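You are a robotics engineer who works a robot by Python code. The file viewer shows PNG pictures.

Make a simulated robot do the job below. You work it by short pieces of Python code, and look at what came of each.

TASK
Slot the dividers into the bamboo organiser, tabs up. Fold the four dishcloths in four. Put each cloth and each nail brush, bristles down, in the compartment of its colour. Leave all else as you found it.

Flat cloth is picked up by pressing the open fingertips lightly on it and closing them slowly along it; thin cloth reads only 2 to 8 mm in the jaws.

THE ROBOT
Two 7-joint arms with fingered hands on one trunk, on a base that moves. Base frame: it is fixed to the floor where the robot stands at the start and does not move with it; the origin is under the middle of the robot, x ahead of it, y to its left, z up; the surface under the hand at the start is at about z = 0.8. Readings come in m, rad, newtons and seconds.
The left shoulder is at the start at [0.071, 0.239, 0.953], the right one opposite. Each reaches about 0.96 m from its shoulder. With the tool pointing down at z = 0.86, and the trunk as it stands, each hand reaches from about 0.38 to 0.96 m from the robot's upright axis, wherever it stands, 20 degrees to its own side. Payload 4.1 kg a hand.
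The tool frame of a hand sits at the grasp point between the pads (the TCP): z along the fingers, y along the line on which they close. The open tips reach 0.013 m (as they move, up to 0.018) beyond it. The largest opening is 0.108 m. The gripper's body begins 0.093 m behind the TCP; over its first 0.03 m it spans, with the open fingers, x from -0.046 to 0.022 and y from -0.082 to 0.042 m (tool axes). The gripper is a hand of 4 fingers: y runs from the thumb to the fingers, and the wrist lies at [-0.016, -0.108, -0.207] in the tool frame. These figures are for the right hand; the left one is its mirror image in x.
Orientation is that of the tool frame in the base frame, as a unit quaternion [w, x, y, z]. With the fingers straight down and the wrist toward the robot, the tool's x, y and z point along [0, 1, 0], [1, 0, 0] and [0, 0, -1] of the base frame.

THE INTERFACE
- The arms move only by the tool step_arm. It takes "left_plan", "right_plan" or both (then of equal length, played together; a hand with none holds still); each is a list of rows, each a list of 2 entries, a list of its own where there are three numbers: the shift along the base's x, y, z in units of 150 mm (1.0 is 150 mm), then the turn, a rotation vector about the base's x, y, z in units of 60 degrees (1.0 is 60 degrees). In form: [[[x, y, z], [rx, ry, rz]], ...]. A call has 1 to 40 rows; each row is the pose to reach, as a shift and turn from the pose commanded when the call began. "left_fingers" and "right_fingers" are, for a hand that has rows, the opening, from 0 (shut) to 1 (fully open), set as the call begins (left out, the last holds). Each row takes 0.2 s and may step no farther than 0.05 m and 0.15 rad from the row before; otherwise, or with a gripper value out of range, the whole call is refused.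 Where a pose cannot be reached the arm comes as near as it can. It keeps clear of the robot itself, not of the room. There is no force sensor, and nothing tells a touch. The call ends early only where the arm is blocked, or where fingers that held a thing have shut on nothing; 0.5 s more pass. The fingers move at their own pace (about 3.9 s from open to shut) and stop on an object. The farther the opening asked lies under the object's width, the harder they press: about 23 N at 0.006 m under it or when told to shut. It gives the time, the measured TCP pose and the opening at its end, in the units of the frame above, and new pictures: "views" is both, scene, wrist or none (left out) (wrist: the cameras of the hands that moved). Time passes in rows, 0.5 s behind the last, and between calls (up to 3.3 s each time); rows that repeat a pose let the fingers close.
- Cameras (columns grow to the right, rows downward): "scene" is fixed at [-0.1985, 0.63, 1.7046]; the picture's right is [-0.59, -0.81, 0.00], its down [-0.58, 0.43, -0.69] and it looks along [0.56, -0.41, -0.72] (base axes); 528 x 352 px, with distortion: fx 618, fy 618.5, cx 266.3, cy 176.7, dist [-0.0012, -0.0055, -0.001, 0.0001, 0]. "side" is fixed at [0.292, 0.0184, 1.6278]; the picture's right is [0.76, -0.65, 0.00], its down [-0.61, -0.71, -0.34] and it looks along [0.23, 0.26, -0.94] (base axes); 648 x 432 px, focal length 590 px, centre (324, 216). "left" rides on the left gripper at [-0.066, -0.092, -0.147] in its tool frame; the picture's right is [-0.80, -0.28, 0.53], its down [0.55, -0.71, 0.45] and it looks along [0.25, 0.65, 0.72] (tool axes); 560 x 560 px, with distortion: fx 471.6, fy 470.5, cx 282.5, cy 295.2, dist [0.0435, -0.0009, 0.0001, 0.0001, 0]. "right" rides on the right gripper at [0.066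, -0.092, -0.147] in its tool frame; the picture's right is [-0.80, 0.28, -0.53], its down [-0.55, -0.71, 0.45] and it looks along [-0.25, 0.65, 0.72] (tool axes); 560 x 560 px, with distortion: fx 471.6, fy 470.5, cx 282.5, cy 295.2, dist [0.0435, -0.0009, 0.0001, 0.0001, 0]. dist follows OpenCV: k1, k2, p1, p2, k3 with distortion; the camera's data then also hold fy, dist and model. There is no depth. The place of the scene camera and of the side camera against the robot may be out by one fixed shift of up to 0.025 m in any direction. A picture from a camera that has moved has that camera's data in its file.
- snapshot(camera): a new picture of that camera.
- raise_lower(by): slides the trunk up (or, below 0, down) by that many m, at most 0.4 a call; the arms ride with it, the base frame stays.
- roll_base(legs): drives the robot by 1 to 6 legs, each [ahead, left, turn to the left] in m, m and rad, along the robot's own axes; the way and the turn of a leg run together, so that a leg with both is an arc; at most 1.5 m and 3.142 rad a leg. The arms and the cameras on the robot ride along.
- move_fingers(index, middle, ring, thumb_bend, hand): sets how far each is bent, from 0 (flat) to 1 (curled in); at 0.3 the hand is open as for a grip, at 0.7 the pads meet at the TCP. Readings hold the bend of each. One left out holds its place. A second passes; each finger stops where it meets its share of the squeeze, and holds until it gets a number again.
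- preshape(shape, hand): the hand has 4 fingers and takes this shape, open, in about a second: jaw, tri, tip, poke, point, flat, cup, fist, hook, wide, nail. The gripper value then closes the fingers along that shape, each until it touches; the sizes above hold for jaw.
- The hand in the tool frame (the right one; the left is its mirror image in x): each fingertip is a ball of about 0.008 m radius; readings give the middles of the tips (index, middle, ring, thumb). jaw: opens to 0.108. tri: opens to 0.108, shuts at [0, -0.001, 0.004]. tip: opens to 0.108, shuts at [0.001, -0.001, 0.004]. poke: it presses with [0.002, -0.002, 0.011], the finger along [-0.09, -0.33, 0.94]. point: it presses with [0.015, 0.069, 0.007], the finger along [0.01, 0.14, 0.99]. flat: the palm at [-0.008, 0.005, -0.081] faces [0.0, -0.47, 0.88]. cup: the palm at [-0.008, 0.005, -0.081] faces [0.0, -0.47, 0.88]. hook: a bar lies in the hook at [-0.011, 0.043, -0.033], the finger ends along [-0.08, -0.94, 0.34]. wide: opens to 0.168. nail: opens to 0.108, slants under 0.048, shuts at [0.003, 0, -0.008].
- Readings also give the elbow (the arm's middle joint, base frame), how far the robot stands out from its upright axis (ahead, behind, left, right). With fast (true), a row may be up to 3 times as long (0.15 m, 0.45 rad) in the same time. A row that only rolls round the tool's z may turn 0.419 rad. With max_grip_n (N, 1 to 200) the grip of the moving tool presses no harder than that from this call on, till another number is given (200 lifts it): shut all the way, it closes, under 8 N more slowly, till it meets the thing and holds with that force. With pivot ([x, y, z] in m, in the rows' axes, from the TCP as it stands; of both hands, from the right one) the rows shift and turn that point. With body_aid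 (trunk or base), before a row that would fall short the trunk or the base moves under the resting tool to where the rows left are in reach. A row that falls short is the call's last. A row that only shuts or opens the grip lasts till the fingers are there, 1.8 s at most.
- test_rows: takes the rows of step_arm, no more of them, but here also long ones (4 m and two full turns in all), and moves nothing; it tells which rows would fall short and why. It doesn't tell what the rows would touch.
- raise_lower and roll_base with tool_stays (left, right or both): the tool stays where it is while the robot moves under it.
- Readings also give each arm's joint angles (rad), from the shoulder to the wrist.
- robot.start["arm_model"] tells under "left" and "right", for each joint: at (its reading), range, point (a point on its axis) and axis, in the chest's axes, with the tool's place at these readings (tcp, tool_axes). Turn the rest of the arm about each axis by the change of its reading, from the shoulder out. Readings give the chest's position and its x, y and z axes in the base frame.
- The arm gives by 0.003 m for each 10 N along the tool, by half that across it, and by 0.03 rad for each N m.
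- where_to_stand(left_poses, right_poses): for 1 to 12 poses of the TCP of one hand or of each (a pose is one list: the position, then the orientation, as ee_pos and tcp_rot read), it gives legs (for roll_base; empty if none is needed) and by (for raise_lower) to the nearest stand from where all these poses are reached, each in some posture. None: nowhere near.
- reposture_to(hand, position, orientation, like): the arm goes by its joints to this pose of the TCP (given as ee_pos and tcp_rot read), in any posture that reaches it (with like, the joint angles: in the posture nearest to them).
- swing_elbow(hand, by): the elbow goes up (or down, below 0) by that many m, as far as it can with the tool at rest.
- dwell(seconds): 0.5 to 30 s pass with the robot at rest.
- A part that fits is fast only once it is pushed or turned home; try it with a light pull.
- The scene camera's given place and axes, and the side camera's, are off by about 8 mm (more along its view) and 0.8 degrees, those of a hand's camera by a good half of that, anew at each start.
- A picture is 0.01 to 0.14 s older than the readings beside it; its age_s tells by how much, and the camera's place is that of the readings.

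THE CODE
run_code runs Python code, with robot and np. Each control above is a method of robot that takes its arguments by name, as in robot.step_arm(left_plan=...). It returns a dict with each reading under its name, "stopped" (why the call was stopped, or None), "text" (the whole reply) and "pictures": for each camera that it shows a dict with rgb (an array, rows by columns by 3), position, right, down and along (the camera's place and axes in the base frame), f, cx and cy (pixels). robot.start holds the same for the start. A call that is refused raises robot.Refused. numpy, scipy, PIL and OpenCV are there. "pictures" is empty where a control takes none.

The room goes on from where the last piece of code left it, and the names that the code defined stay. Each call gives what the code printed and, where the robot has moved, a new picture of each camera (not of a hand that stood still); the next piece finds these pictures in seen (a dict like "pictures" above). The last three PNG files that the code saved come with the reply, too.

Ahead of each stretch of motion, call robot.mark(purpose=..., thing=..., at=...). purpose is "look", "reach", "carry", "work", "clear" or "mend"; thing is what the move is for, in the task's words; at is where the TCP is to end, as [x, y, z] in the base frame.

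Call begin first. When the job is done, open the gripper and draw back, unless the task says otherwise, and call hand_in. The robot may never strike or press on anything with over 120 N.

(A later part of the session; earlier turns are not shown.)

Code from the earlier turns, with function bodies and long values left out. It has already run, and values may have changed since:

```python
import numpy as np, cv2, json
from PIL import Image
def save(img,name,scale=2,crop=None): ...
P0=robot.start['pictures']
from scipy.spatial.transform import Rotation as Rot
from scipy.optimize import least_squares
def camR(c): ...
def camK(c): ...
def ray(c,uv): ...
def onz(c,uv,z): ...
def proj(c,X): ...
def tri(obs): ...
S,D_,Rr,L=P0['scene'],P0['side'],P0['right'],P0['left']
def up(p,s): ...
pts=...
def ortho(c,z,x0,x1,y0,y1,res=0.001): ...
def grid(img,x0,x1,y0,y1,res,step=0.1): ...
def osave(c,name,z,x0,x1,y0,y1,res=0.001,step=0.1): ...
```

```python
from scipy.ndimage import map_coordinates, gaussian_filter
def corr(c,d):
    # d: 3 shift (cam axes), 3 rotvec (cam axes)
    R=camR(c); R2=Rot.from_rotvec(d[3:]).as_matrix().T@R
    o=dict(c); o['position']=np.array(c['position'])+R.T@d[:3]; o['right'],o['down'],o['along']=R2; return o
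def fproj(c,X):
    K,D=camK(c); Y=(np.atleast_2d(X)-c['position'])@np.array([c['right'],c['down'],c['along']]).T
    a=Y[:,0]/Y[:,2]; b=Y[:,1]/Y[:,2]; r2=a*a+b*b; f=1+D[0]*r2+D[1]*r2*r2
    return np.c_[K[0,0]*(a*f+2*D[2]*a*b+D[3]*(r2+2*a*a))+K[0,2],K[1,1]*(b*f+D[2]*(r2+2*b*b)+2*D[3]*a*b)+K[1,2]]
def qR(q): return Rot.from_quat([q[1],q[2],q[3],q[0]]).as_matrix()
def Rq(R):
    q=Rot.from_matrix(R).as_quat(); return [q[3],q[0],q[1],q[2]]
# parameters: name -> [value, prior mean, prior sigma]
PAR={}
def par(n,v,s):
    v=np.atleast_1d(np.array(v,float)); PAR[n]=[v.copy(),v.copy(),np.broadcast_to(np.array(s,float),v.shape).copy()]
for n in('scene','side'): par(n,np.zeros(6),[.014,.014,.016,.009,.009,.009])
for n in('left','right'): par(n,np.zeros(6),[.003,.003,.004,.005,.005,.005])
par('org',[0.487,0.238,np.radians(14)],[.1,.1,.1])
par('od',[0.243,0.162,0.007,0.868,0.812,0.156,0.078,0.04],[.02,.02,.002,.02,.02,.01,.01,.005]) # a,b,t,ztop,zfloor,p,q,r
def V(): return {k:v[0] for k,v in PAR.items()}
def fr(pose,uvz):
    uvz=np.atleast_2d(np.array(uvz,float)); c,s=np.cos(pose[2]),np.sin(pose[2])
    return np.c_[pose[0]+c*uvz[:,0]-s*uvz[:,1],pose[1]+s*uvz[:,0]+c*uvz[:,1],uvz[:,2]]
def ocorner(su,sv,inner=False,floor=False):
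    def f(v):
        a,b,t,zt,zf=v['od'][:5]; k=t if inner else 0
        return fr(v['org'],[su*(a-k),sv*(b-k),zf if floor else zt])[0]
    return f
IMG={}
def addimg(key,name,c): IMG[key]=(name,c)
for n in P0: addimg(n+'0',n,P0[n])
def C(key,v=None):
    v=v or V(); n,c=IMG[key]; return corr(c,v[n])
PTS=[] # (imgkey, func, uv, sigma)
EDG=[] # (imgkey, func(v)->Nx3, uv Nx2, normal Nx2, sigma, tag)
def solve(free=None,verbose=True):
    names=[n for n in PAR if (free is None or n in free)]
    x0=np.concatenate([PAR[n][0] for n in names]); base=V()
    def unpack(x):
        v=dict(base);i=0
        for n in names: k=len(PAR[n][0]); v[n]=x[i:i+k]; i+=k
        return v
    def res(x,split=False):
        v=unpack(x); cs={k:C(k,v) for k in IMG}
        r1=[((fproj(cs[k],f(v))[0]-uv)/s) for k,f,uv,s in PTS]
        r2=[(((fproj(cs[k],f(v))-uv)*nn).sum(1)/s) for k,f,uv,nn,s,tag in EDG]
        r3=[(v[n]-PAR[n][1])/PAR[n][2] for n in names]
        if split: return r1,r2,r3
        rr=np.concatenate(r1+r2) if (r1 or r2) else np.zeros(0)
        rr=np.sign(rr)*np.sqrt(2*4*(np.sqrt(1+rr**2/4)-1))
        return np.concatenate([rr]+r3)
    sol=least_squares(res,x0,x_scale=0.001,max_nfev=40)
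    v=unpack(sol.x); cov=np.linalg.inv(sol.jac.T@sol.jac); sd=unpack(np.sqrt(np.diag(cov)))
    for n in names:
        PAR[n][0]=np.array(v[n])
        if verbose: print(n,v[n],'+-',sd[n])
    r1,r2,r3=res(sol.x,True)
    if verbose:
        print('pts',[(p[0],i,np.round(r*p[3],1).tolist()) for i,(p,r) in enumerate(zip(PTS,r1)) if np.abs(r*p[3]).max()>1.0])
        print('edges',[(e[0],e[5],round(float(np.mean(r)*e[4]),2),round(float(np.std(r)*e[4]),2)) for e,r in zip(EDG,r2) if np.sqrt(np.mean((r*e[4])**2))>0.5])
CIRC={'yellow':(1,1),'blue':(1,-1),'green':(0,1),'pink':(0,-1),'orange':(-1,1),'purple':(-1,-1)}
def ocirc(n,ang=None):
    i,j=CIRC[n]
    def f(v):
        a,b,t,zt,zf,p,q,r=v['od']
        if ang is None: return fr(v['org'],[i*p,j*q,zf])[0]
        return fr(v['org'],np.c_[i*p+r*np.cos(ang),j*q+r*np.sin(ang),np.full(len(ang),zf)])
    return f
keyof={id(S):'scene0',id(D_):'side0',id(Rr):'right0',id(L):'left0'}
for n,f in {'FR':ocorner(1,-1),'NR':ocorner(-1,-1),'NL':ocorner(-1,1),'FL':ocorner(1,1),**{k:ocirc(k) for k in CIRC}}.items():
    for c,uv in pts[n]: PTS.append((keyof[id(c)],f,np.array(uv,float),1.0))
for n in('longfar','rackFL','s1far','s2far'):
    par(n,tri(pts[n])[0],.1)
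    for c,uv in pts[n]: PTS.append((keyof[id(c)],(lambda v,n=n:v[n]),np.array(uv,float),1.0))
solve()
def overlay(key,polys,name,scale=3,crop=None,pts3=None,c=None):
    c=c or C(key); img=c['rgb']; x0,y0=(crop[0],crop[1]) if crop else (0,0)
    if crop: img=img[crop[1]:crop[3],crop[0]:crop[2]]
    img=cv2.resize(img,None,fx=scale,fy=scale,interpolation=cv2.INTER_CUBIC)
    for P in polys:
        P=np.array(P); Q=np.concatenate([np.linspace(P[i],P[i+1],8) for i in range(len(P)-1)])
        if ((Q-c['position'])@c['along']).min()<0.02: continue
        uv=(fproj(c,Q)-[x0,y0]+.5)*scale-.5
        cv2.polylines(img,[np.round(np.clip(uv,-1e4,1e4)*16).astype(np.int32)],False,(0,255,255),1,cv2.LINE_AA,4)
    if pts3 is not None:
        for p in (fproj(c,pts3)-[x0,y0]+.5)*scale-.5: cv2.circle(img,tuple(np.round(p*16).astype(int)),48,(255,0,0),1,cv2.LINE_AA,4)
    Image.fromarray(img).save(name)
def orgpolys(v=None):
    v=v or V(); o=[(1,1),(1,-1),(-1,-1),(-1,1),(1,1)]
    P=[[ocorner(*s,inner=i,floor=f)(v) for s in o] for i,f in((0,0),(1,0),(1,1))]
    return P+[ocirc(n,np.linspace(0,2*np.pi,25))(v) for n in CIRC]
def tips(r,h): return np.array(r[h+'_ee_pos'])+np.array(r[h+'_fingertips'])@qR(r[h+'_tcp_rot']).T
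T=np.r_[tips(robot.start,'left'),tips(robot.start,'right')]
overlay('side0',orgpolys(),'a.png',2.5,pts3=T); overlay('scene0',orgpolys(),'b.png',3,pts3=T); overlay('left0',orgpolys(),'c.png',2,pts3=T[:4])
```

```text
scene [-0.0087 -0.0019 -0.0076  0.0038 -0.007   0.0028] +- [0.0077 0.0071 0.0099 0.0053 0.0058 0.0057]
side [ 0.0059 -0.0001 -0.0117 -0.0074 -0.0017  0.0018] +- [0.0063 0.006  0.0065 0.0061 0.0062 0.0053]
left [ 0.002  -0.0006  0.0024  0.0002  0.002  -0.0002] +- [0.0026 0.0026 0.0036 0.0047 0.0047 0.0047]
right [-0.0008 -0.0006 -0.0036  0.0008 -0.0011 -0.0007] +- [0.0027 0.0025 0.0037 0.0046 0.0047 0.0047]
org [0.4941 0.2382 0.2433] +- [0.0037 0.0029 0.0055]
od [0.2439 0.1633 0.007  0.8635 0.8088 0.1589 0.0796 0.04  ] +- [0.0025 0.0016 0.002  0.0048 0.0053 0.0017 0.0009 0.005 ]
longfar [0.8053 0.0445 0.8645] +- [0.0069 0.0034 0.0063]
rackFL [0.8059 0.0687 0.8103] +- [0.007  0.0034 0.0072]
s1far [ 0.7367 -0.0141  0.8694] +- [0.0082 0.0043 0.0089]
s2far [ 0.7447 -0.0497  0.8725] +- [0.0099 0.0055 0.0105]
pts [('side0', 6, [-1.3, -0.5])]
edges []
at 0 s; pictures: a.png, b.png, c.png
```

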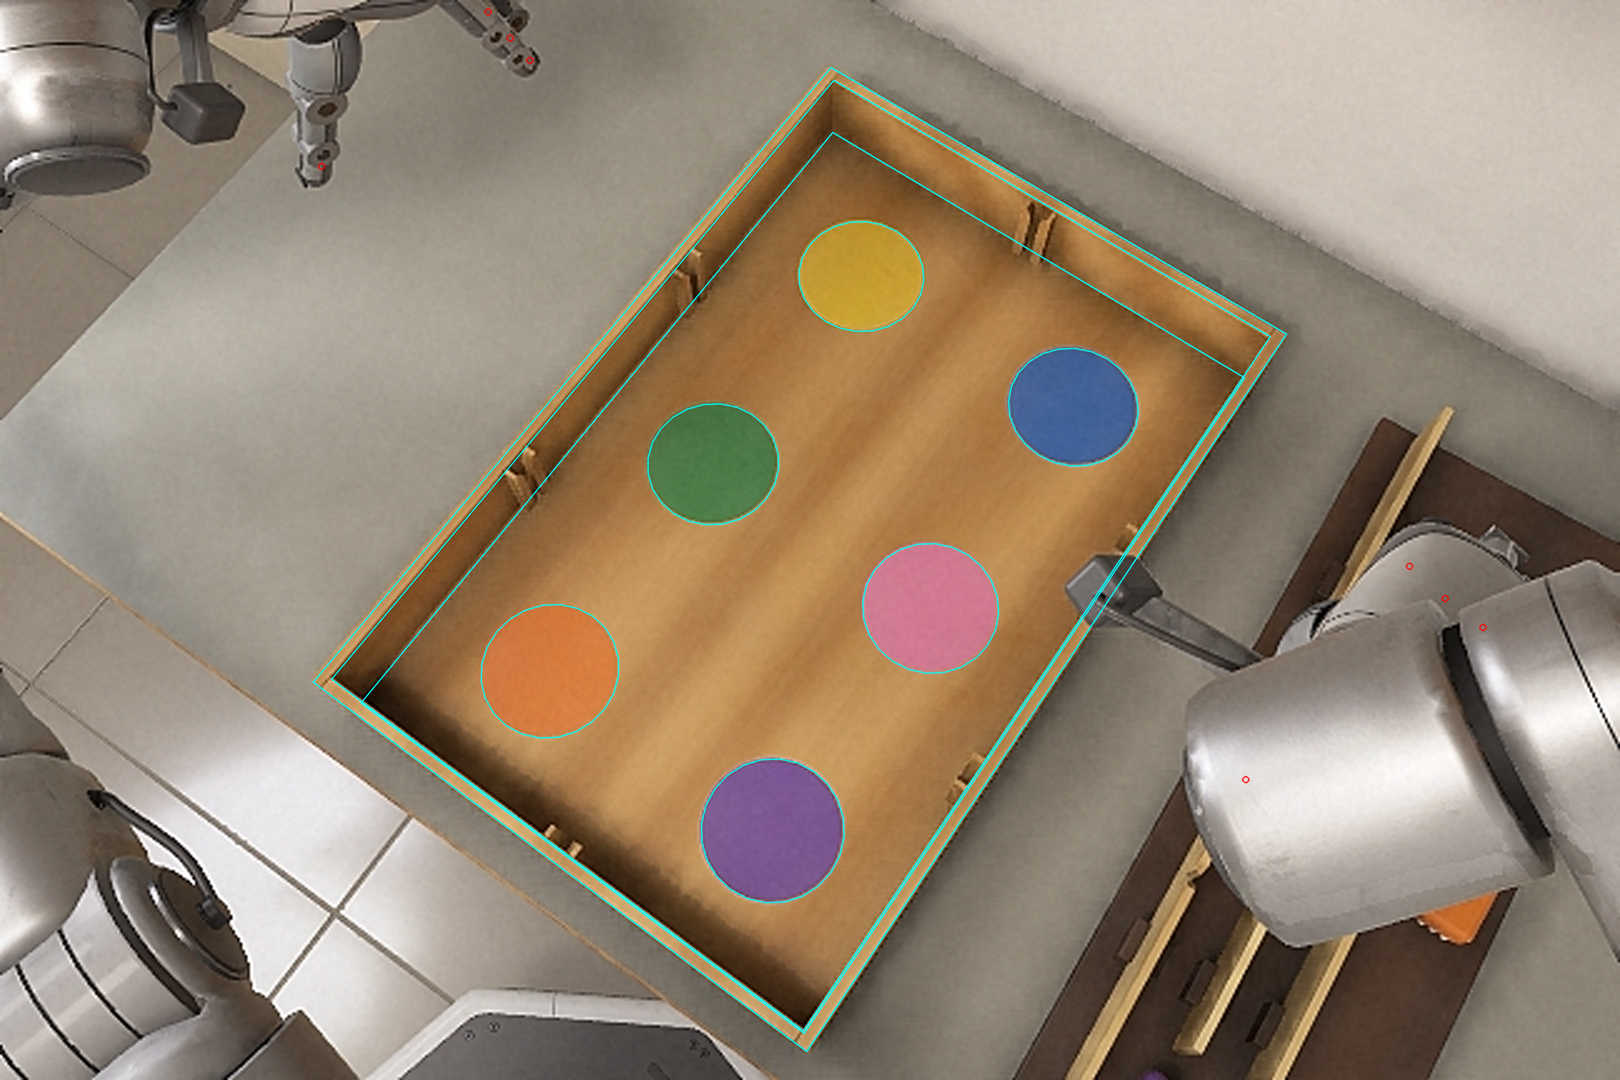

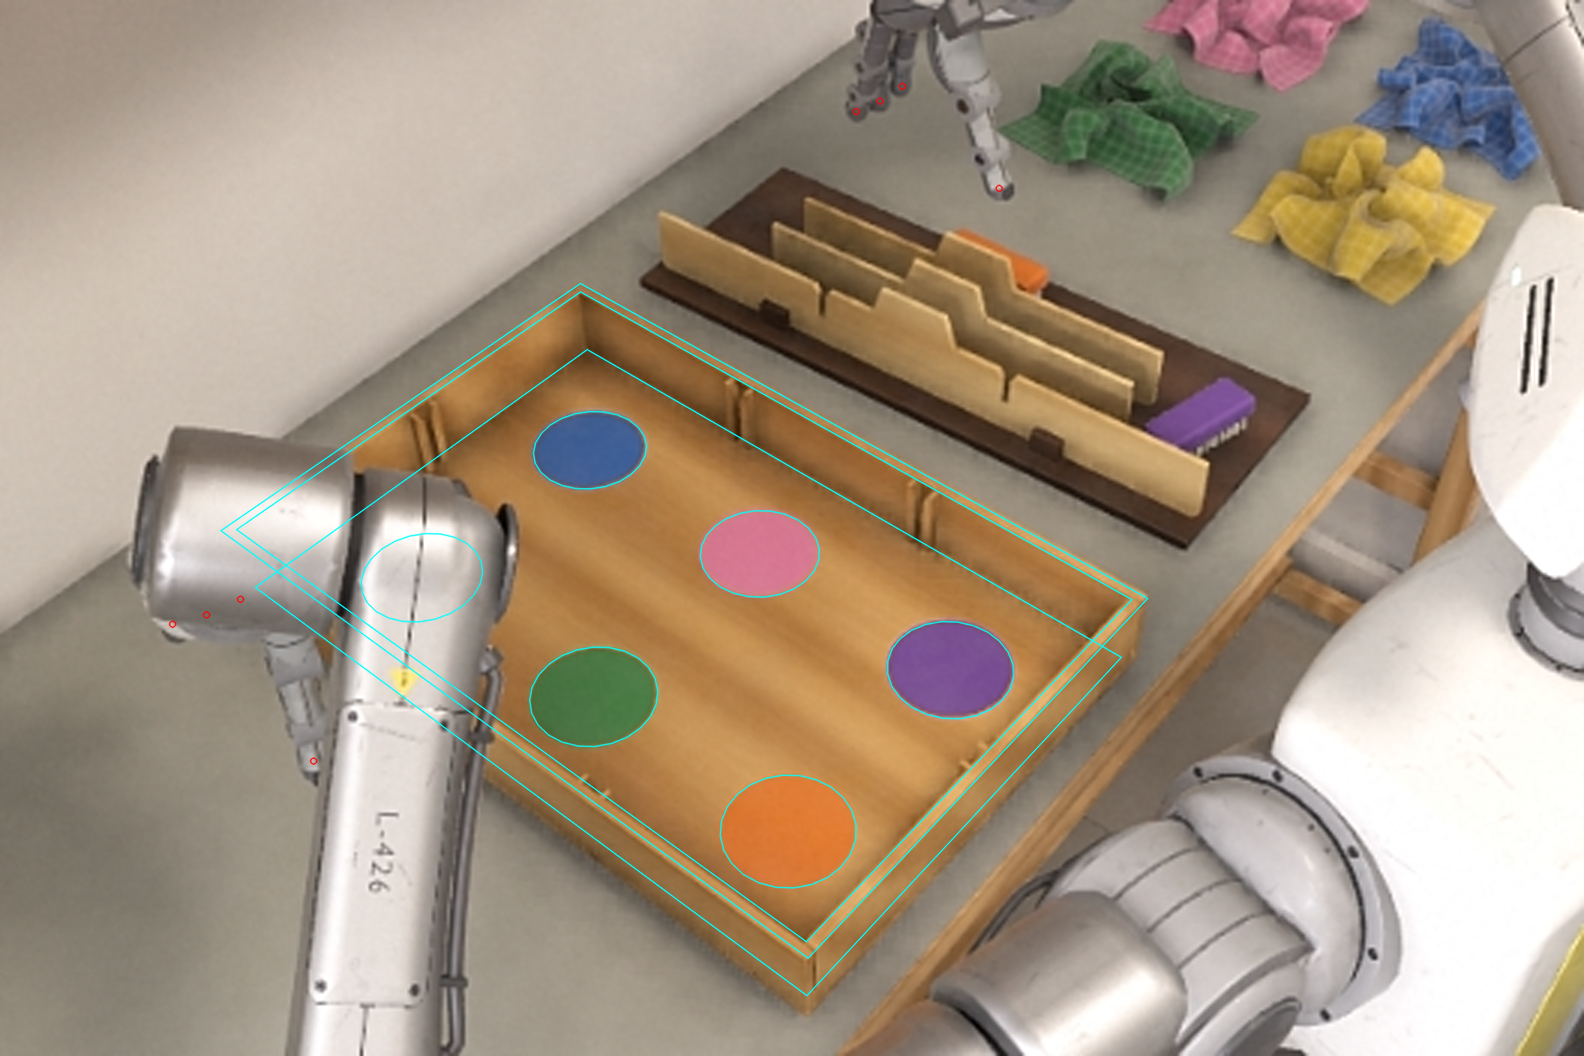

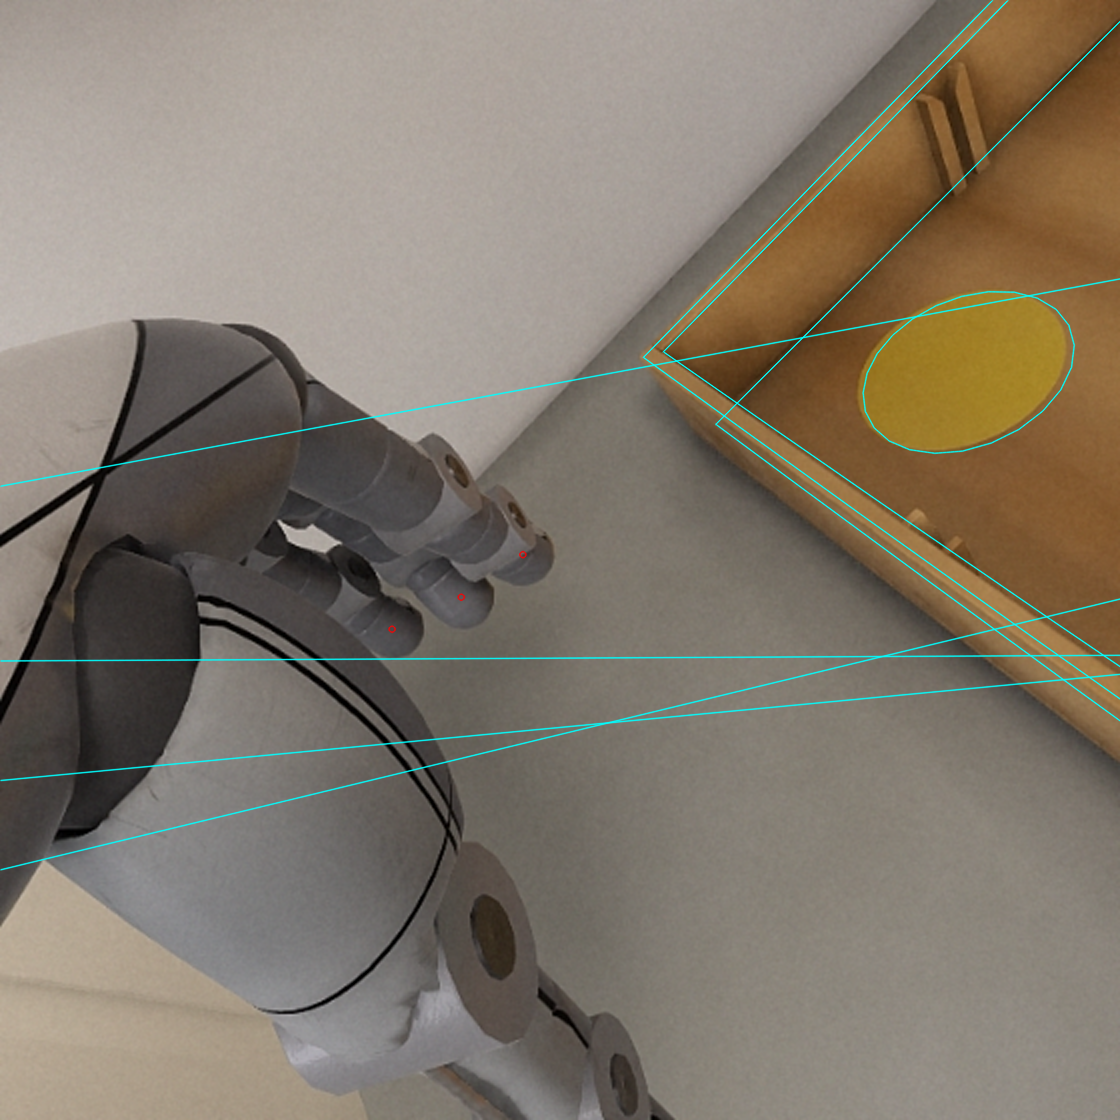

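```python
for n in('longfar','rackFL','s1far','s2far'): PAR.pop(n)
PTS[:]=PTS[:19+0] if False else [p for p in PTS if p[1].__name__!='<lambda>']
PTS[:]=[(k,f,uv,2.0) for k,f,uv,s in PTS]
par('dd',[0.235,0.155,0.055,0.006,0.032,0.042,0.028],[.02,.02,.004,.002,.01,.01,.01]) # Llong,Lshort,H,th,tabtop,tabbase,tabh
par('zr',[0.812],.02)
par('d0',[0.578,-0.01,0.243],.1);par('d1',[0.587,-0.047,0.243],.1);par('d2',[0.595,-0.083,0.243],.1)
def dloc(i,what,su,sv,v):
    Ll,Ls,H,th,tt,tb,hh=v['dd']; Lh=Ll if i==0 else Ls
    u,z={'end':(Lh,H),'tt':(tt,H+hh),'tb':(tb,H),'bot':(Lh,0)}[what]
    return np.array([su*u,sv*th/2,z])
def dpt(i,what,su,sv):
    def f(v): return fr(v['d%d'%i],dloc(i,what,su,sv,v)+[0,0,v['zr'][0]])[0]
    return f
def addp(key,f,p,s,off=(0,0),sig=0.6): PTS.append((key,f,up(p,s)+off,sig))
for i,l in {0:[('end',1,1,633,313),('end',1,-1,648,316),('tt',1,1,560,910),('tt',1,-1,580,913),('tt',-1,1,522,1157),('tt',-1,-1,541,1161),('tb',-1,1,472,1213),('tb',-1,-1,492,1216),('tb',1,1,532,904)],
 1:[('end',1,1,720,556),('end',1,-1,735,559),('tt',1,1,713,947),('tt',1,-1,731,951),('tt',-1,1,692,1187),('tt',-1,-1,711,1191),('tb',-1,1,639,1239),('tb',-1,-1,657,1242),('tb',1,1,676,939)],
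 2:[('end',1,1,831,599),('end',1,-1,846,602),('tt',1,1,850,980),('tt',1,-1,869,984),('tb',1,1,807,973)]}.items():
    for w,su,sv,x,y in l: addp('right0',dpt(i,w,su,sv),(x,y),3,(0,100))
for i,l in {0:[('end',1,122,186),('end',-1,1214,685),('tt',1,568,338),('tt',-1,695,392),('tb',-1,712,457)],1:[('end',1,349,207),('end',-1,1064,523),('tt',1,634,280),('tt',-1,756,333),('tb',-1,773,397)],2:[('end',1,414,158),('end',-1,1124,464),('tt',1,696,226),('tt',-1,816,277),('tb',-1,833,341)]}.items():
    for w,su,x,y in l: addp('scene0',dpt(i,w,su,0),(x,y),6,(200,40))
addp('side0',dpt(0,'end',1,0),(1450,408),2.5)
def seg(fa,fb,t0=0.03,t1=0.97,n=30):
    ts=np.linspace(t0,t1,n)
    return lambda v: fa(v)[None]*(1-ts[:,None])+fb(v)[None]*ts[:,None]
def findedge(key,f,w=2.5,thr=6,sig=0.5,tag='',chroma=False,add=True,c=None,v=None):
    v=v or V(); c=c or C(key,v); X=f(v)
    if ((X-c['position'])@c['along']).min()<0.02:
        pass
    uv=fproj(c,X); t=np.gradient(uv,axis=0); t/=np.linalg.norm(t,axis=1)[:,None]; nn=np.c_[-t[:,1],t[:,0]]
    img=c['rgb'].astype(float); Hh,W=img.shape[:2]
    Y=(X-c['position'])@camR(c).T
    ok=(uv[:,0]>5)&(uv[:,0]<W-6)&(uv[:,1]>5)&(uv[:,1]<Hh-6)&(Y[:,2]>0.03)&(np.hypot(Y[:,0],Y[:,1])<1.1*Y[:,2])
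    s=np.arange(-w-1.5,w+1.51,0.125); out=[];idx=[]
    for j in np.where(ok)[0]:
        P=uv[j]+s[:,None,None]*nn[j]+np.arange(-2,2.1,1)[None,:,None]*t[j]
        prof=np.stack([map_coordinates(img[...,k],[P[...,1],P[...,0]],order=1,mode='nearest').mean(1) for k in range(3)],1)
        g=gaussian_filter(prof,(4,0),order=(1,0),mode='nearest')*8
        m=np.linalg.norm(g,axis=1); m[:12]=0;m[-12:]=0; k=m.argmax()
        if m[k]>thr and 12<k<len(s)-13:
            d=0.5*(m[k-1]-m[k+1])/(m[k-1]-2*m[k]+m[k+1]); out.append(uv[j]+(s[k]+d*0.125)*nn[j]); idx.append(j)
    if len(idx)<4: return None
    idx=np.array(idx); e=(key,(lambda v,idx=idx:f(v)[idx]),np.array(out),nn[idx],sig*max(1,np.sqrt(len(idx)/8)),tag)
    if add: EDG.append(e)
    return e
ang=np.linspace(0,2*np.pi,49)[:-1]
def base_edges():
    for n in CIRC:
        findedge('side0',ocirc(n,ang),tag=n,sig=.25)
        if n!='yellow': findedge('scene0',ocirc(n,ang),tag=n,sig=.25)
    findedge('left0',ocirc('yellow',ang),w=4,tag='yellow',sig=.25)
    o=ocorner
    findedge('side0',seg(o(1,1),o(1,-1)),tag='far',w=1.5);findedge('side0',seg(o(1,1),o(-1,1)),tag='left',w=1.5);findedge('side0',seg(o(-1,1),o(-1,-1)),tag='near',w=1.5);findedge('side0',seg(o(-1,-1),o(1,-1),.03,.45),tag='right',w=1.5)
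    findedge('side0',seg(o(-1,1,1),o(-1,-1,1)),tag='near_in',w=1.5)
    findedge('scene0',seg(o(1,-1),o(1,1),.03,.55),tag='far',w=1.5);findedge('scene0',seg(o(1,-1),o(-1,-1)),tag='right',w=1.5)
    findedge('left0',seg(o(1,1),o(1,-1),.02,.6),tag='far',w=3);findedge('left0',seg(o(1,1),o(1,-1),.02,.6),tag='far',w=3)
    findedge('right0',seg(o(1,-1),o(1,1),.02,.28),tag='far',w=3)
solve(verbose=False)
for it in range(2):
    EDG.clear(); base_edges(); solve(verbose=it==1)
def dpolys(i,v=None):
    v=v or V(); o=[('bot',1),('end',1),('tb',1),('tt',1),('tt',-1),('tb',-1),('end',-1),('bot',-1),('bot',1)]
    return [[dpt(i,w,su,sv)(v) for w,su in o] for sv in(1,-1)]
overlay('right0',dpolys(0)+dpolys(1)+dpolys(2),'a.png',3,(0,100,400,560),pts3=T[4:]); overlay('scene0',dpolys(0)+dpolys(1)+dpolys(2),'b.png',6,(200,40,450,200),pts3=T[4:])
```

```text
scene [-0.0067 -0.0033 -0.0048  0.0008 -0.0104  0.0116] +- [0.0046 0.0035 0.0082 0.0019 0.0032 0.0027]
side [ 0.0021 -0.0019 -0.0078 -0.0078  0.0024  0.0046] +- [0.0037 0.0031 0.0052 0.0021 0.0028 0.0034]
left [ 0.0024  0.0001  0.0041 -0.0022  0.0034 -0.0027] +- [0.0025 0.0025 0.0028 0.004  0.0039 0.0026]
right [ 0.0003 -0.0012 -0.0052 -0.0023 -0.0038 -0.0009] +- [0.0026 0.0024 0.0029 0.004  0.004  0.0032]
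org [0.4954 0.2409 0.2395] +- [0.0028 0.0025 0.0035]
od [0.2437 0.1643 0.0076 0.8613 0.8077 0.1589 0.0795 0.0395] +- [0.0023 0.0015 0.0003 0.004  0.0044 0.0015 0.0007 0.0004]
dd [0.2338 0.1547 0.0548 0.0047 0.0268 0.0348 0.0233] +- [0.0022 0.0015 0.0039 0.0002 0.0003 0.0004 0.0005]
zr [0.8072] +- [0.0055]
d0 [ 0.5824 -0.0224  0.2902] +- [0.0032 0.0034 0.004 ]
d1 [ 0.5934 -0.0605  0.2898] +- [0.0033 0.0037 0.0045]
d2 [ 0.6045 -0.098   0.2861] +- [0.0034 0.004  0.0053]
pts [('scene0', 5, [-1.1, 1.2]), ('side0', 6, [-2.4, -1.3]), ('side0', 7, [-1.0, -0.6]), ('left0', 8, [-2.0, 0.4]), ('left0', 9, [-3.7, -1.1])]
edges []
at 0 s; pictures: a.png, b.png
```

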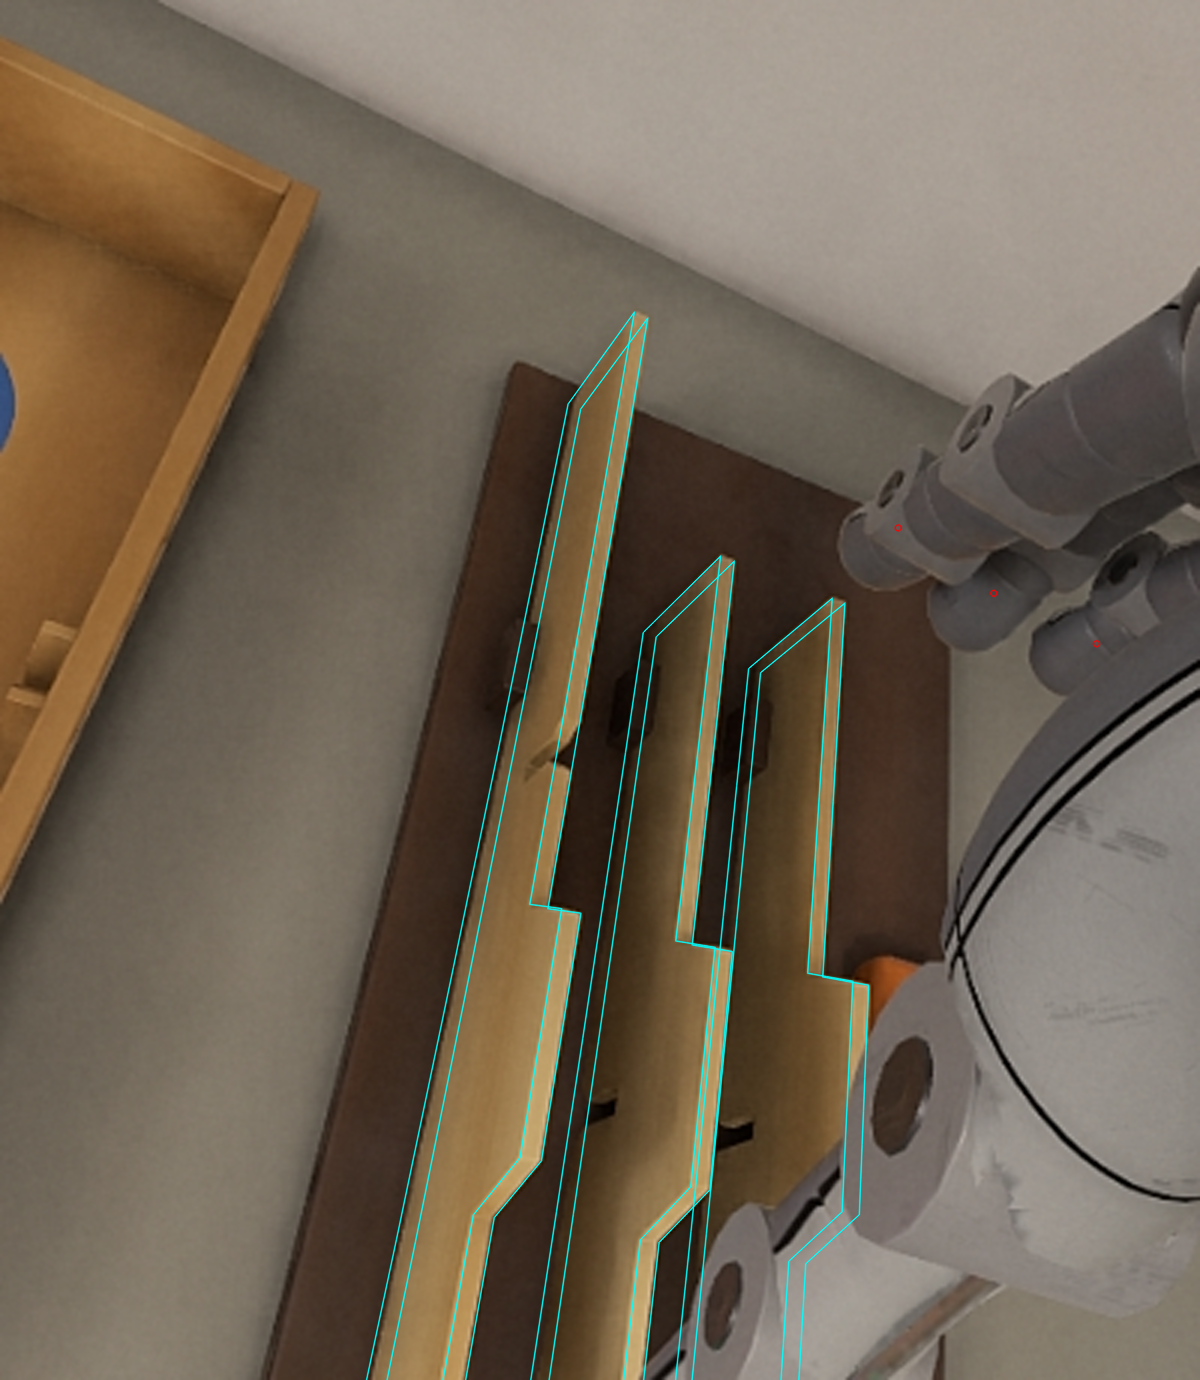

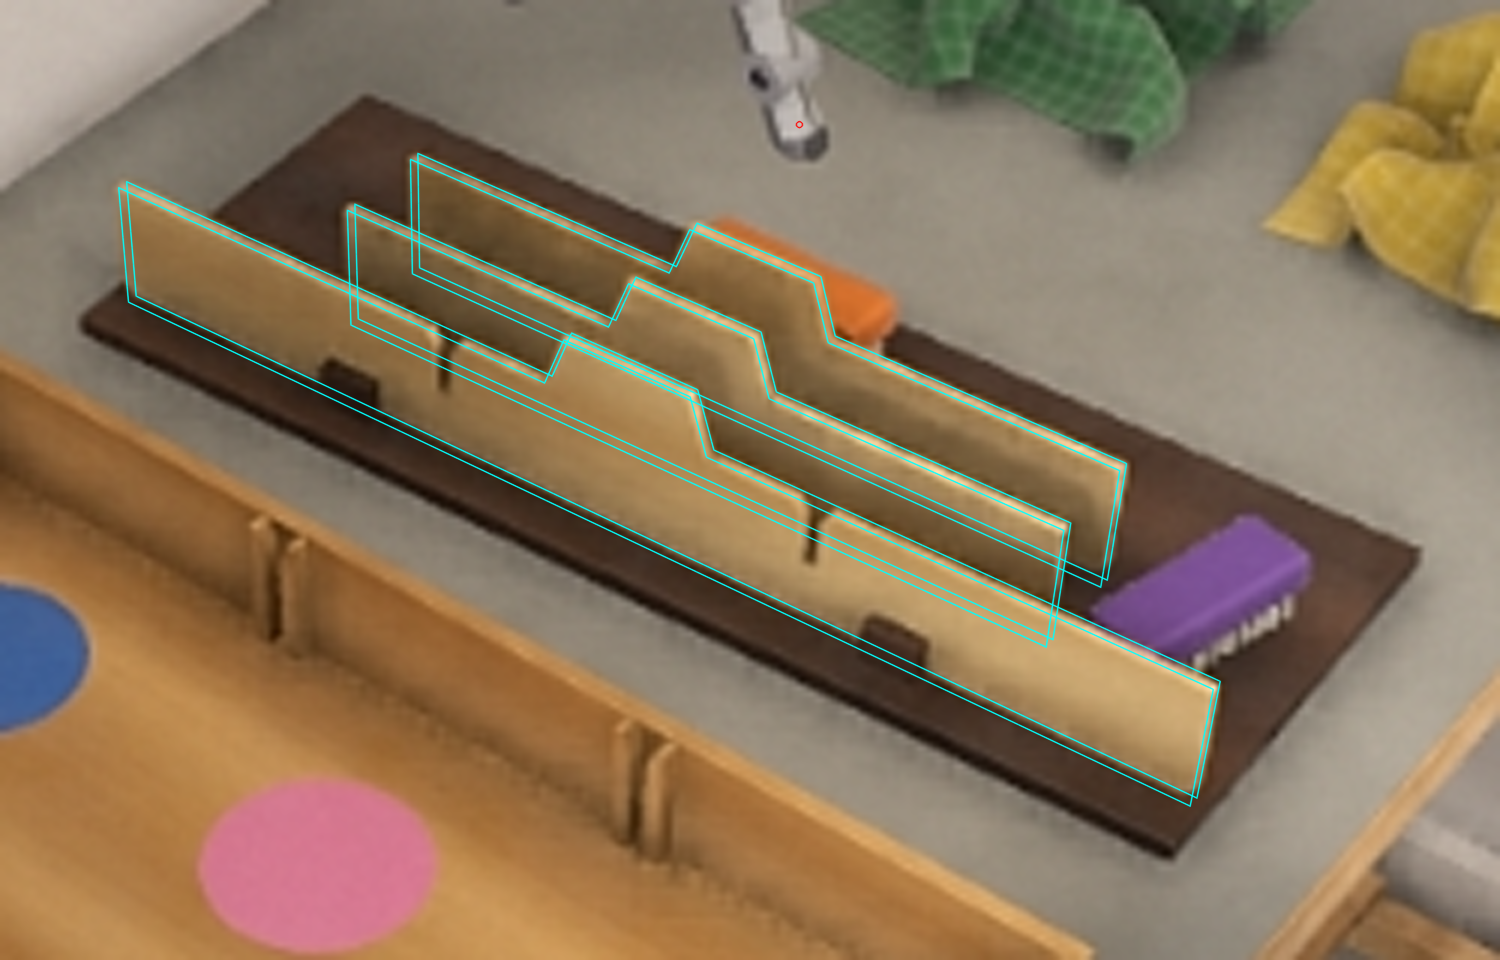

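```python
from scipy.spatial.transform import Slerp
from scipy.interpolate import PchipInterpolator
R0=np.array([[0,1,0],[1,0,0],[0,0,-1.]]).T
def Rz(a): return Rot.from_rotvec([0,0,a]).as_matrix()
def RY(yaw,pitch=0,roll=0):
    # pitch>0: fingers point forward (tool z leans toward tool +y); roll>0: tool z leans toward tool +x
    return Rz(yaw)@R0@Rot.from_rotvec([-pitch,0,0]).as_matrix()@Rot.from_rotvec([0,roll,0]).as_matrix()
ST={'r':robot.start}
CMD={}
def pose(h,r=None):
    r=r or ST['r']; return np.array(r[h+'_ee_pos']),qR(r[h+'_tcp_rot'])
def sync(hs=('left','right')):
    for h in hs: CMD[h]=pose(h)
sync()
def dense(h,wps,start=None,N=400):
    p0,Ra=start or CMD[h]
    P=[np.array(p0)];Rs=[Ra]
    for w in wps:
        P.append(np.array(w[0],float)); Rs.append(w[1] if w[1] is not None else Rs[-1])
    return P,Rs
def traj(hw,v=0.04,w=0.13,ease=True,smooth=0.25,starts=None,nmin=1):
    # hw: {hand:[(pos,R[,v]),...]} equal number of waypoints -> {hand:[(pos,R)]}
    hs=list(hw); D={h:dense(h,hw[h],(starts or {}).get(h)) for h in hs}; n=len(hw[hs[0]])
    dur=[]
    for i in range(n):
        d=1e-3
        for h in hs:
            P,Rs=D[h]; vi=hw[h][i][2] if len(hw[h][i])>2 else v
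            d=max(d,np.linalg.norm(P[i+1]-P[i])/vi,Rot.from_matrix(Rs[i+1]@Rs[i].T).magnitude()/w)
        dur.append(d)
    tk=np.r_[0,np.cumsum(dur)]; Tt=tk[-1]
    e=min(1.5,Tt/2) if ease else 0
    N=max(nmin,int(np.ceil(Tt+e-1e-6))); tt=np.arange(1,N+1)*(Tt+e)/N
    def s(t):
        if e==0: return t
        return np.where(t<e,t*t/(2*e),np.where(t>Tt,Tt-(Tt+e-t)**2/(2*e),t-e/2))
    ss=np.clip(s(tt),0,Tt); out={}
    for h in hs:
        P,Rs=D[h]; P=np.array(P); sl=Slerp(tk,Rot.from_matrix(np.array(Rs)))
        def at(x):
            x=np.clip(x,0,Tt); return np.stack([np.interp(x,tk,P[:,k]) for k in range(3)],-1)
        rows=[]
        for x in ss:
            hwid=min(smooth*4,x,Tt-x)
            p=at(x+np.linspace(-hwid,hwid,9)).mean(0)
            rows.append((p,sl(x).as_matrix()))
        out[h]=rows
    return out
def torows(h,rows,start=None):
    p0,Ra=start or CMD[h]
    return [[((p-p0)/0.15).tolist(),(Rot.from_matrix(R@Ra.T).as_rotvec()/np.radians(60)).tolist()] for p,R in rows]
def yawof(R): return np.arctan2(R[1,0],R[0,0])-np.pi/2
def show(r,hs):
    for h in hs:
        p,R=pose(h,r); pc,Rc=CMD[h]
        print(h,'pos',p,'err mm',np.round((p-pc)*1000,1),'rot err',np.round(Rot.from_matrix(R@Rc.T).as_rotvec(),3),'w',r[h+'_width'],'bend',r[h+'_bend'],'q',r[h+'_joint angles'],'elbow',r[h+'_elbow'])
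    print('t',r['t'],'stopped',r['stopped'])
def play(rows,fing=None,views='none',quiet=False,**kw):
    hs=list(rows); n=len(rows[hs[0]]); i=0
    while i<n:
        m=min(40,n-i); a={}
        for h in hs:
            a[h+'_plan']=torows(h,rows[h][i:i+m])
            if fing and h in fing and i==0: a[h+'_fingers']=float(fing[h])
        if views!='none' and i+m>=n: a['views']=views
        r=robot.step_arm(**a,**kw); ST['r']=r
        for h in hs: CMD[h]=rows[h][i+m-1]
        i+=m
        if r['stopped']:
            show(r,hs); print(r['text'][:600]); sync(hs); return r
    if not quiet: show(r,hs)
    return r
def go(hw,fing=None,views='none',v=0.04,w=0.13,hold=0,smooth=0.25,nmin=1,ease=True,quiet=False,**kw):
    rows=traj(hw,v,w,smooth=smooth,nmin=nmin,ease=ease)
    for h in rows: rows[h]+= [rows[h][-1]]*hold
    return play(rows,fing,views,quiet,**kw)
def test(hw):
    a={h+'_plan':torows(h,[(np.array(w[0],float),w[1]) for w in hw[h]]) for h in hw}
    r=robot.test_rows(**a); print(r['text'][:900]); return r
def mark(p,t,at): robot.mark(purpose=p,thing=t,at=[float(x) for x in at])
def snap(n):
    r=robot.snapshot(camera=n); return r['pictures'][n]
v=V(); d0=v['d0']; og=v['org']
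Rg=RY(d0[2]+np.pi/2); Ro=RY(og[2]+np.pi/2)
r=test({'right':[([d0[0],d0[1],0.95],Rg),([d0[0],d0[1],0.873],Rg),([d0[0],d0[1],0.95],Rg),([og[0],og[1],0.95],Ro),([og[0],og[1],0.868],Ro)]})
print({k:v for k,v in r.items() if k!='text'})
r=test({'right':[([.572,.26,0.95],RY(og[2])),([.572,.26,0.868],RY(og[2])),([.418,.222,0.95],RY(og[2])),([.418,.222,0.868],RY(og[2]))]})
```

```text
right hand would fall short: row 1, 2, 3, 4, 5 (row 1: joint 7 at its end (1 is at the shoulder); short by 0.041 m and 0.873 rad; another posture of the arm reaches the last pose; with body_aid the robot looks for a place from which the rows are in reach)
right fingertips at the last pose, as now bent (base frame): [[0.471, 0.297, 0.865], [0.489, 0.302, 0.865], [0.507, 0.307, 0.869], [0.516, 0.182, 0.867]]
{'stopped': None, 'right hand would fall short': 'row 1, 2, 3, 4, 5 (row 1: joint 7 at its end (1 is at the shoulder); short by 0.041 m and 0.873 rad; another posture of the arm reaches the last pose; with body_aid the robot looks for a place from which the rows are in reach)', 'right fingertips at the last pose, as now bent (base frame)': [[0.471, 0.297, 0.865], [0.489, 0.302, 0.865], [0.507, 0.307, 0.869], [0.516, 0.182, 0.867]], 'pictures': {}}
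every row is in reach
right fingertips at the last pose, as now bent (base frame): [[0.474, 0.244, 0.865], [0.479, 0.226, 0.865], [0.484, 0.208, 0.869], [0.359, 0.2, 0.867]]
at 0 s; pictures: scene, side
```

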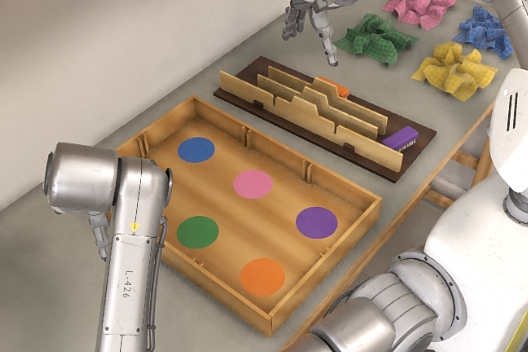

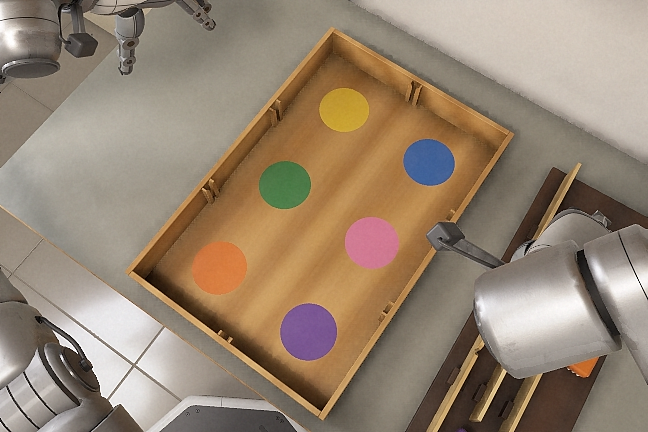

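```python
AM=robot.start['arm_model']
def rod(a,t):
    K=np.array([[0,-a[2],a[1]],[a[2],0,-a[0]],[-a[1],a[0],0]]); return np.eye(3)+np.sin(t)*K+(1-np.cos(t))*K@K
AMn={h:dict(at=np.array(AM[h]['at']),pt=np.array(AM[h]['point']),ax=np.array(AM[h]['axis'])/np.linalg.norm(AM[h]['axis'],axis=1)[:,None],tcp=np.array(AM[h]['tcp']),R=np.array(AM[h]['tool_axes']).T,rg=np.array(AM[h]['range'])) for h in AM}
def chest(r=None):
    r=r or ST['r']; return np.array(r['chest position']),np.array(r['chest axes']).T
def fk(h,q,ch=None,jac=False):
    m=AMn[h]; cp,cR=ch or chest(); R=cR.copy(); t=cp.copy(); ps=[];axs=[]
    for i in range(7):
        ps.append(R@m['pt'][i]+t); axs.append(R@m['ax'][i])
        Ri=rod(m['ax'][i],q[i]-m['at'][i]); t=t+R@(m['pt'][i]-Ri@m['pt'][i]); R=R@Ri
    p=R@m['tcp']+t; Rt=R@m['R']; ps=np.array(ps);axs=np.array(axs)
    if jac: return p,Rt,ps,np.r_[np.cross(axs,p-ps).T,axs.T]
    return p,Rt,ps
def ik(h,p,R,q0,ch=None,it=80,center=0.0):
    m=AMn[h]; q=np.array(q0,float); lo,hi=m['rg'].T; mid=(lo+hi)/2; half=(hi-lo)/2
    for k in range(it):
        pp,RR,ps,J=fk(h,q,ch,True); e=np.r_[np.array(p)-pp,0.3*Rot.from_matrix(R@RR.T).as_rotvec()]; J=J*np.array([1,1,1,.3,.3,.3])[:,None]
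        Ji=J.T@np.linalg.inv(J@J.T+1e-4*np.eye(6)); dq=Ji@e
        if center and k<it-10:
            g=-((q-mid)/half)**5; dq+=center*(np.eye(7)-Ji@J)@g
        dq*=min(1,0.3/(np.abs(dq).max()+1e-9)); q=np.clip(q+dq,lo+.02,hi-.02)
        if not center and np.linalg.norm(e)<2e-4: break
    return q,np.linalg.norm(e),fk(h,q,ch)[2]
def margin(h,q):
    lo,hi=AMn[h]['rg'].T; return np.minimum(q-lo,hi-q).min()
def sols(h,p,R,ch=None,n=24,seed=0):
    rng=np.random.default_rng(seed); lo,hi=AMn[h]['rg'].T; out=[]
    for k in range(n):
        q,e,ps=ik(h,p,R,lo+(hi-lo)*(.1+.8*rng.random(7)),ch,center=.3)
        if e<1e-3 and not any(np.abs(q-o[0]).max()<.4 for o in out): out.append((q,ps))
    for q,ps in out: print('  q',np.round(q,2),'margin',round(margin(h,q),2),'elbow',np.round(ps[3],2),'wrist',np.round(ps[5],2))
    return out
print(fk('right',robot.start['right_joint angles'])[:2])
for nm,h,p,R in [('grasp R107','right',[d0[0],d0[1],.873],Rg),('put R104','right',[og[0],og[1],.868],Ro),('put short R14','right',[.418,.222,.868],RY(og[2])),('put short far R14','right',[.572,.26,.868],RY(og[2])),('grasp R-73','right',[d0[0],d0[1],.873],RY(d0[2]-np.pi/2)),('grasp L-73','left',[d0[0],d0[1],.873],RY(d0[2]-np.pi/2)),('put L-76','left',[og[0],og[1],.868],RY(og[2]-np.pi/2)),('put short L14','left',[.418,.222,.868],RY(og[2])),('R cloth','right',[.5,-.15,.81],RY(0)),('L cloth','left',[.5,.15,.81],RY(0))]:
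    print(nm); sols(h,p,R)
```

```text
(array([ 0.5596, -0.0139,  1.0374]), array([[ 0.001 ,  1.    ,  0.0046],
       [ 1.    , -0.001 , -0.0017],
       [-0.0017,  0.0046, -1.    ]]))
grasp R107
  q [ 1.5   0.8  -1.18  1.37 -0.96  1.32  2.12] margin 0.69 elbow [ 0.44 -0.39  1.01] wrist [ 0.63 -0.12  1.08]
  q [ 2.31 -0.34  2.42  1.33 -1.42 -1.94 -2.18] margin 0.06 elbow [0.34 0.03 1.11] wrist [ 0.63 -0.12  1.08]
  q [ 2.4   0.52 -2.48  1.45 -2.73 -1.02 -1.73] margin 0.09 elbow [ 0.36 -0.21  1.26] wrist [ 0.63 -0.12  1.08]
  q [ 1.42  0.78 -0.88  1.74  2.   -1.38 -0.58] margin 0.62 elbow [ 0.44 -0.39  0.99] wrist [ 0.63 -0.12  1.08]
  q [ 2.38 -0.32  2.55  1.75  1.53  1.87  0.54] margin 0.02 elbow [0.33 0.03 1.13] wrist [ 0.63 -0.12  1.08]
put R104
  q [ 1.72  0.3  -1.27  1.22 -1.07  1.07  2.52] margin 0.48 elbow [ 0.47 -0.18  1.03] wrist [0.54 0.14 1.07]
  q [ 2.54  0.08 -2.29  1.27 -2.52 -0.83 -1.41] margin 0.28 elbow [ 0.31 -0.04  1.24] wrist [0.54 0.14 1.07]
  q [ 1.62  0.28 -1.03  1.63  1.72 -1.17 -0.15] margin 0.69 elbow [ 0.47 -0.19  1.  ] wrist [0.54 0.14 1.07]
  q [ 2.06  0.36 -1.84  1.34 -0.35  0.74  2.15] margin 0.72 elbow [ 0.43 -0.17  1.15] wrist [0.54 0.14 1.07]
put short R14
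  q [ 2.23  0.27 -1.49  1.67 -1.64  1.27 -1.44] margin 0.67 elbow [ 0.39 -0.12  1.2 ] wrist [0.32 0.18 1.07]
  q [ 2.14  0.29 -1.47  2.08  1.34 -1.37  2.08] margin 0.44 elbow [ 0.41 -0.14  1.18] wrist [0.32 0.18 1.07]
put short far R14
  q [ 1.89  0.19 -1.38  1.58  1.19 -1.41  1.61] margin 0.59 elbow [ 0.45 -0.12  1.08] wrist [0.47 0.22 1.07]
  q [ 2.08  0.18 -1.54  1.16 -1.63  1.18 -1.89] margin 0.59 elbow [ 0.42 -0.1   1.14] wrist [0.47 0.22 1.07]
grasp R-73
  q [ 2.18  0.48 -1.94  1.38 -1.24  1.68 -0.78] margin 0.33 elbow [ 0.41 -0.21  1.2 ] wrist [0.54 0.08 1.08]
  q [ 2.31  0.46 -1.96  1.77  2.03 -1.53  2.7 ] margin 0.31 elbow [ 0.38 -0.19  1.23] wrist [0.54 0.08 1.08]
grasp L-73
  q [ 1.98  0.87 -1.89  1.62 -0.71  0.64  2.58] margin 0.42 elbow [0.4  0.37 1.16] wrist [0.57 0.09 1.08]
  q [ 2.53  0.46 -2.52  1.63 -2.56 -0.58 -1.33] margin 0.05 elbow [0.32 0.18 1.29] wrist [0.57 0.09 1.08]
  q [ 1.44  0.79 -0.98  1.96  1.58 -1.17  0.2 ] margin 0.55 elbow [0.44 0.39 0.99] wrist [0.57 0.09 1.08]
put L-76
  q [ 2.31 -0.06  2.34  1.85 -1.63 -1.8  -2.45] margin 0.2 elbow [0.37 0.05 1.17] wrist [0.49 0.35 1.07]
  q [-0.67  2.41  0.45  1.91 -0.19  0.75  1.74] margin 0.16 elbow [0.21 0.5  1.19] wrist [0.49 0.35 1.07]
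  q [ 1.43  1.55 -1.33  1.91 -0.89  1.02  2.33] margin 0.6 elbow [0.24 0.58 1.06] wrist [0.49 0.35 1.07]
  q [ 0.92  1.39 -0.46  2.24  1.99 -1.26 -0.25] margin 0.28 elbow [0.25 0.58 0.97] wrist [0.49 0.35 1.07]
  q [ 2.38 -0.03  2.36  2.26  1.38  1.72  0.32] margin 0.2 elbow [0.36 0.06 1.2 ] wrist [0.49 0.35 1.07]
put short L14
  q [ 1.7   1.43 -1.18  2.46 -1.73  1.59 -1.5 ] margin 0.05 elbow [0.28 0.54 1.11] wrist [0.31 0.21 1.07]
  q [-0.54  2.42  0.92  2.34 -1.6   1.11 -1.53] margin 0.15 elbow [0.19 0.49 1.22] wrist [0.31 0.21 1.07]
R cloth
  q [ 1.76  1.19 -1.49  2.25 -1.93  1.3  -1.61] margin 0.26 elbow [ 0.35 -0.48  1.11] wrist [ 0.39 -0.17  1.02]
L cloth
  q [ 1.77  1.19 -1.49  2.25 -1.93  1.3  -1.61] margin 0.26 elbow [0.35 0.48 1.11] wrist [0.39 0.17 1.02]
at 0 s; pictures: none, as the robot has not moved
```

```python
qa=np.array(robot.start['right_joint angles'])
pa=np.array([d0[0],d0[1],0.96])
qb,e,ps=ik('right',pa,Rg,[1.42,0.78,-0.88,1.74,2.,-1.38,-0.58],center=.3);print(qb,e)
for s in np.linspace(0,1,11):
    p,R,ps=fk('right',qa+(qb-qa)*s); print(round(s,1),p,R[:,2],ps[3])
r=test({'left':[([d0[0],d0[1],0.95],RY(d0[2]-np.pi/2)),([d0[0],d0[1],0.873],RY(d0[2]-np.pi/2)),([og[0],og[1],0.95],RY(og[2]-np.pi/2)),([og[0],og[1],0.868],RY(og[2]-np.pi/2))],'right':[([.6,-.3,1.0],RY(0))]*4})
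d1=v['d1'];d2=v['d2']
r=test({'right':[([d1[0],d1[1],0.95],RY(d0[2]-np.pi/2)),([d1[0],d1[1],0.873],RY(d0[2]-np.pi/2)),([.572,.26,0.95],RY(og[2])),([.572,.26,0.868],RY(og[2])),([d2[0],d2[1],0.95],RY(d0[2]-np.pi/2)),([d2[0],d2[1],0.873],RY(d0[2]-np.pi/2)),([.418,.222,0.95],RY(og[2])),([.418,.222,0.868],RY(og[2]))]})
```

```text
[ 1.5625  0.785  -0.8318  1.6306  2.1089 -1.4832 -0.5577] 3.1185807779866393e-16
0.0 [ 0.5596 -0.0139  1.0374] [ 0.0046 -0.0017 -1.    ] [ 0.4148 -0.3464  1.1513]
0.1 [0.4823 0.0759 1.0582] [-0.3119  0.3859 -0.8682] [ 0.4192 -0.3494  1.1404]
0.2 [0.4148 0.1351 1.1414] [-0.5972  0.6588 -0.4575] [ 0.4232 -0.3525  1.1294]
0.3 [0.3993 0.1525 1.261 ] [-0.6508  0.7495  0.1215] [ 0.4268 -0.3556  1.1183]
0.4 [0.4542 0.133  1.3684] [-0.3805  0.6711  0.6363] [ 0.4301 -0.3587  1.1071]
0.5 [0.5632 0.094  1.4158] [0.1301 0.5035 0.8542] [ 0.433  -0.3619  1.0958]
0.6 [0.6817 0.0559 1.3796] [0.6568 0.3428 0.6717] [ 0.4355 -0.3651  1.0843]
0.7 [0.7588 0.0312 1.2726] [0.9538 0.2456 0.173 ] [ 0.4376 -0.3683  1.0728]
0.8 [0.7622 0.0191 1.1365] [ 0.8871  0.2    -0.4162] [ 0.4393 -0.3716  1.0613]
0.9 [0.6926 0.0066 1.021 ] [ 0.5037  0.141  -0.8523] [ 0.4406 -0.3749  1.0496]
1.0 [ 0.5824 -0.0224  0.96  ] [-0. -0. -1.] [ 0.4415 -0.3783  1.0379]
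every row is in reach
left fingertips at the last pose, as now bent (base frame): [[0.5, 0.179, 0.865], [0.519, 0.182, 0.865], [0.536, 0.186, 0.869], [0.487, 0.301, 0.867]]
right fingertips at the last pose, as now bent (base frame): [[0.66, -0.292, 0.997], [0.661, -0.311, 0.997], [0.661, -0.329, 1.001], [0.538, -0.308, 0.999]]
every row is in reach
right fingertips at the last pose, as now bent (base frame): [[0.474, 0.244, 0.865], [0.479, 0.226, 0.865], [0.484, 0.208, 0.869], [0.359, 0.2, 0.867]]
at 0 s; pictures: scene, side
```

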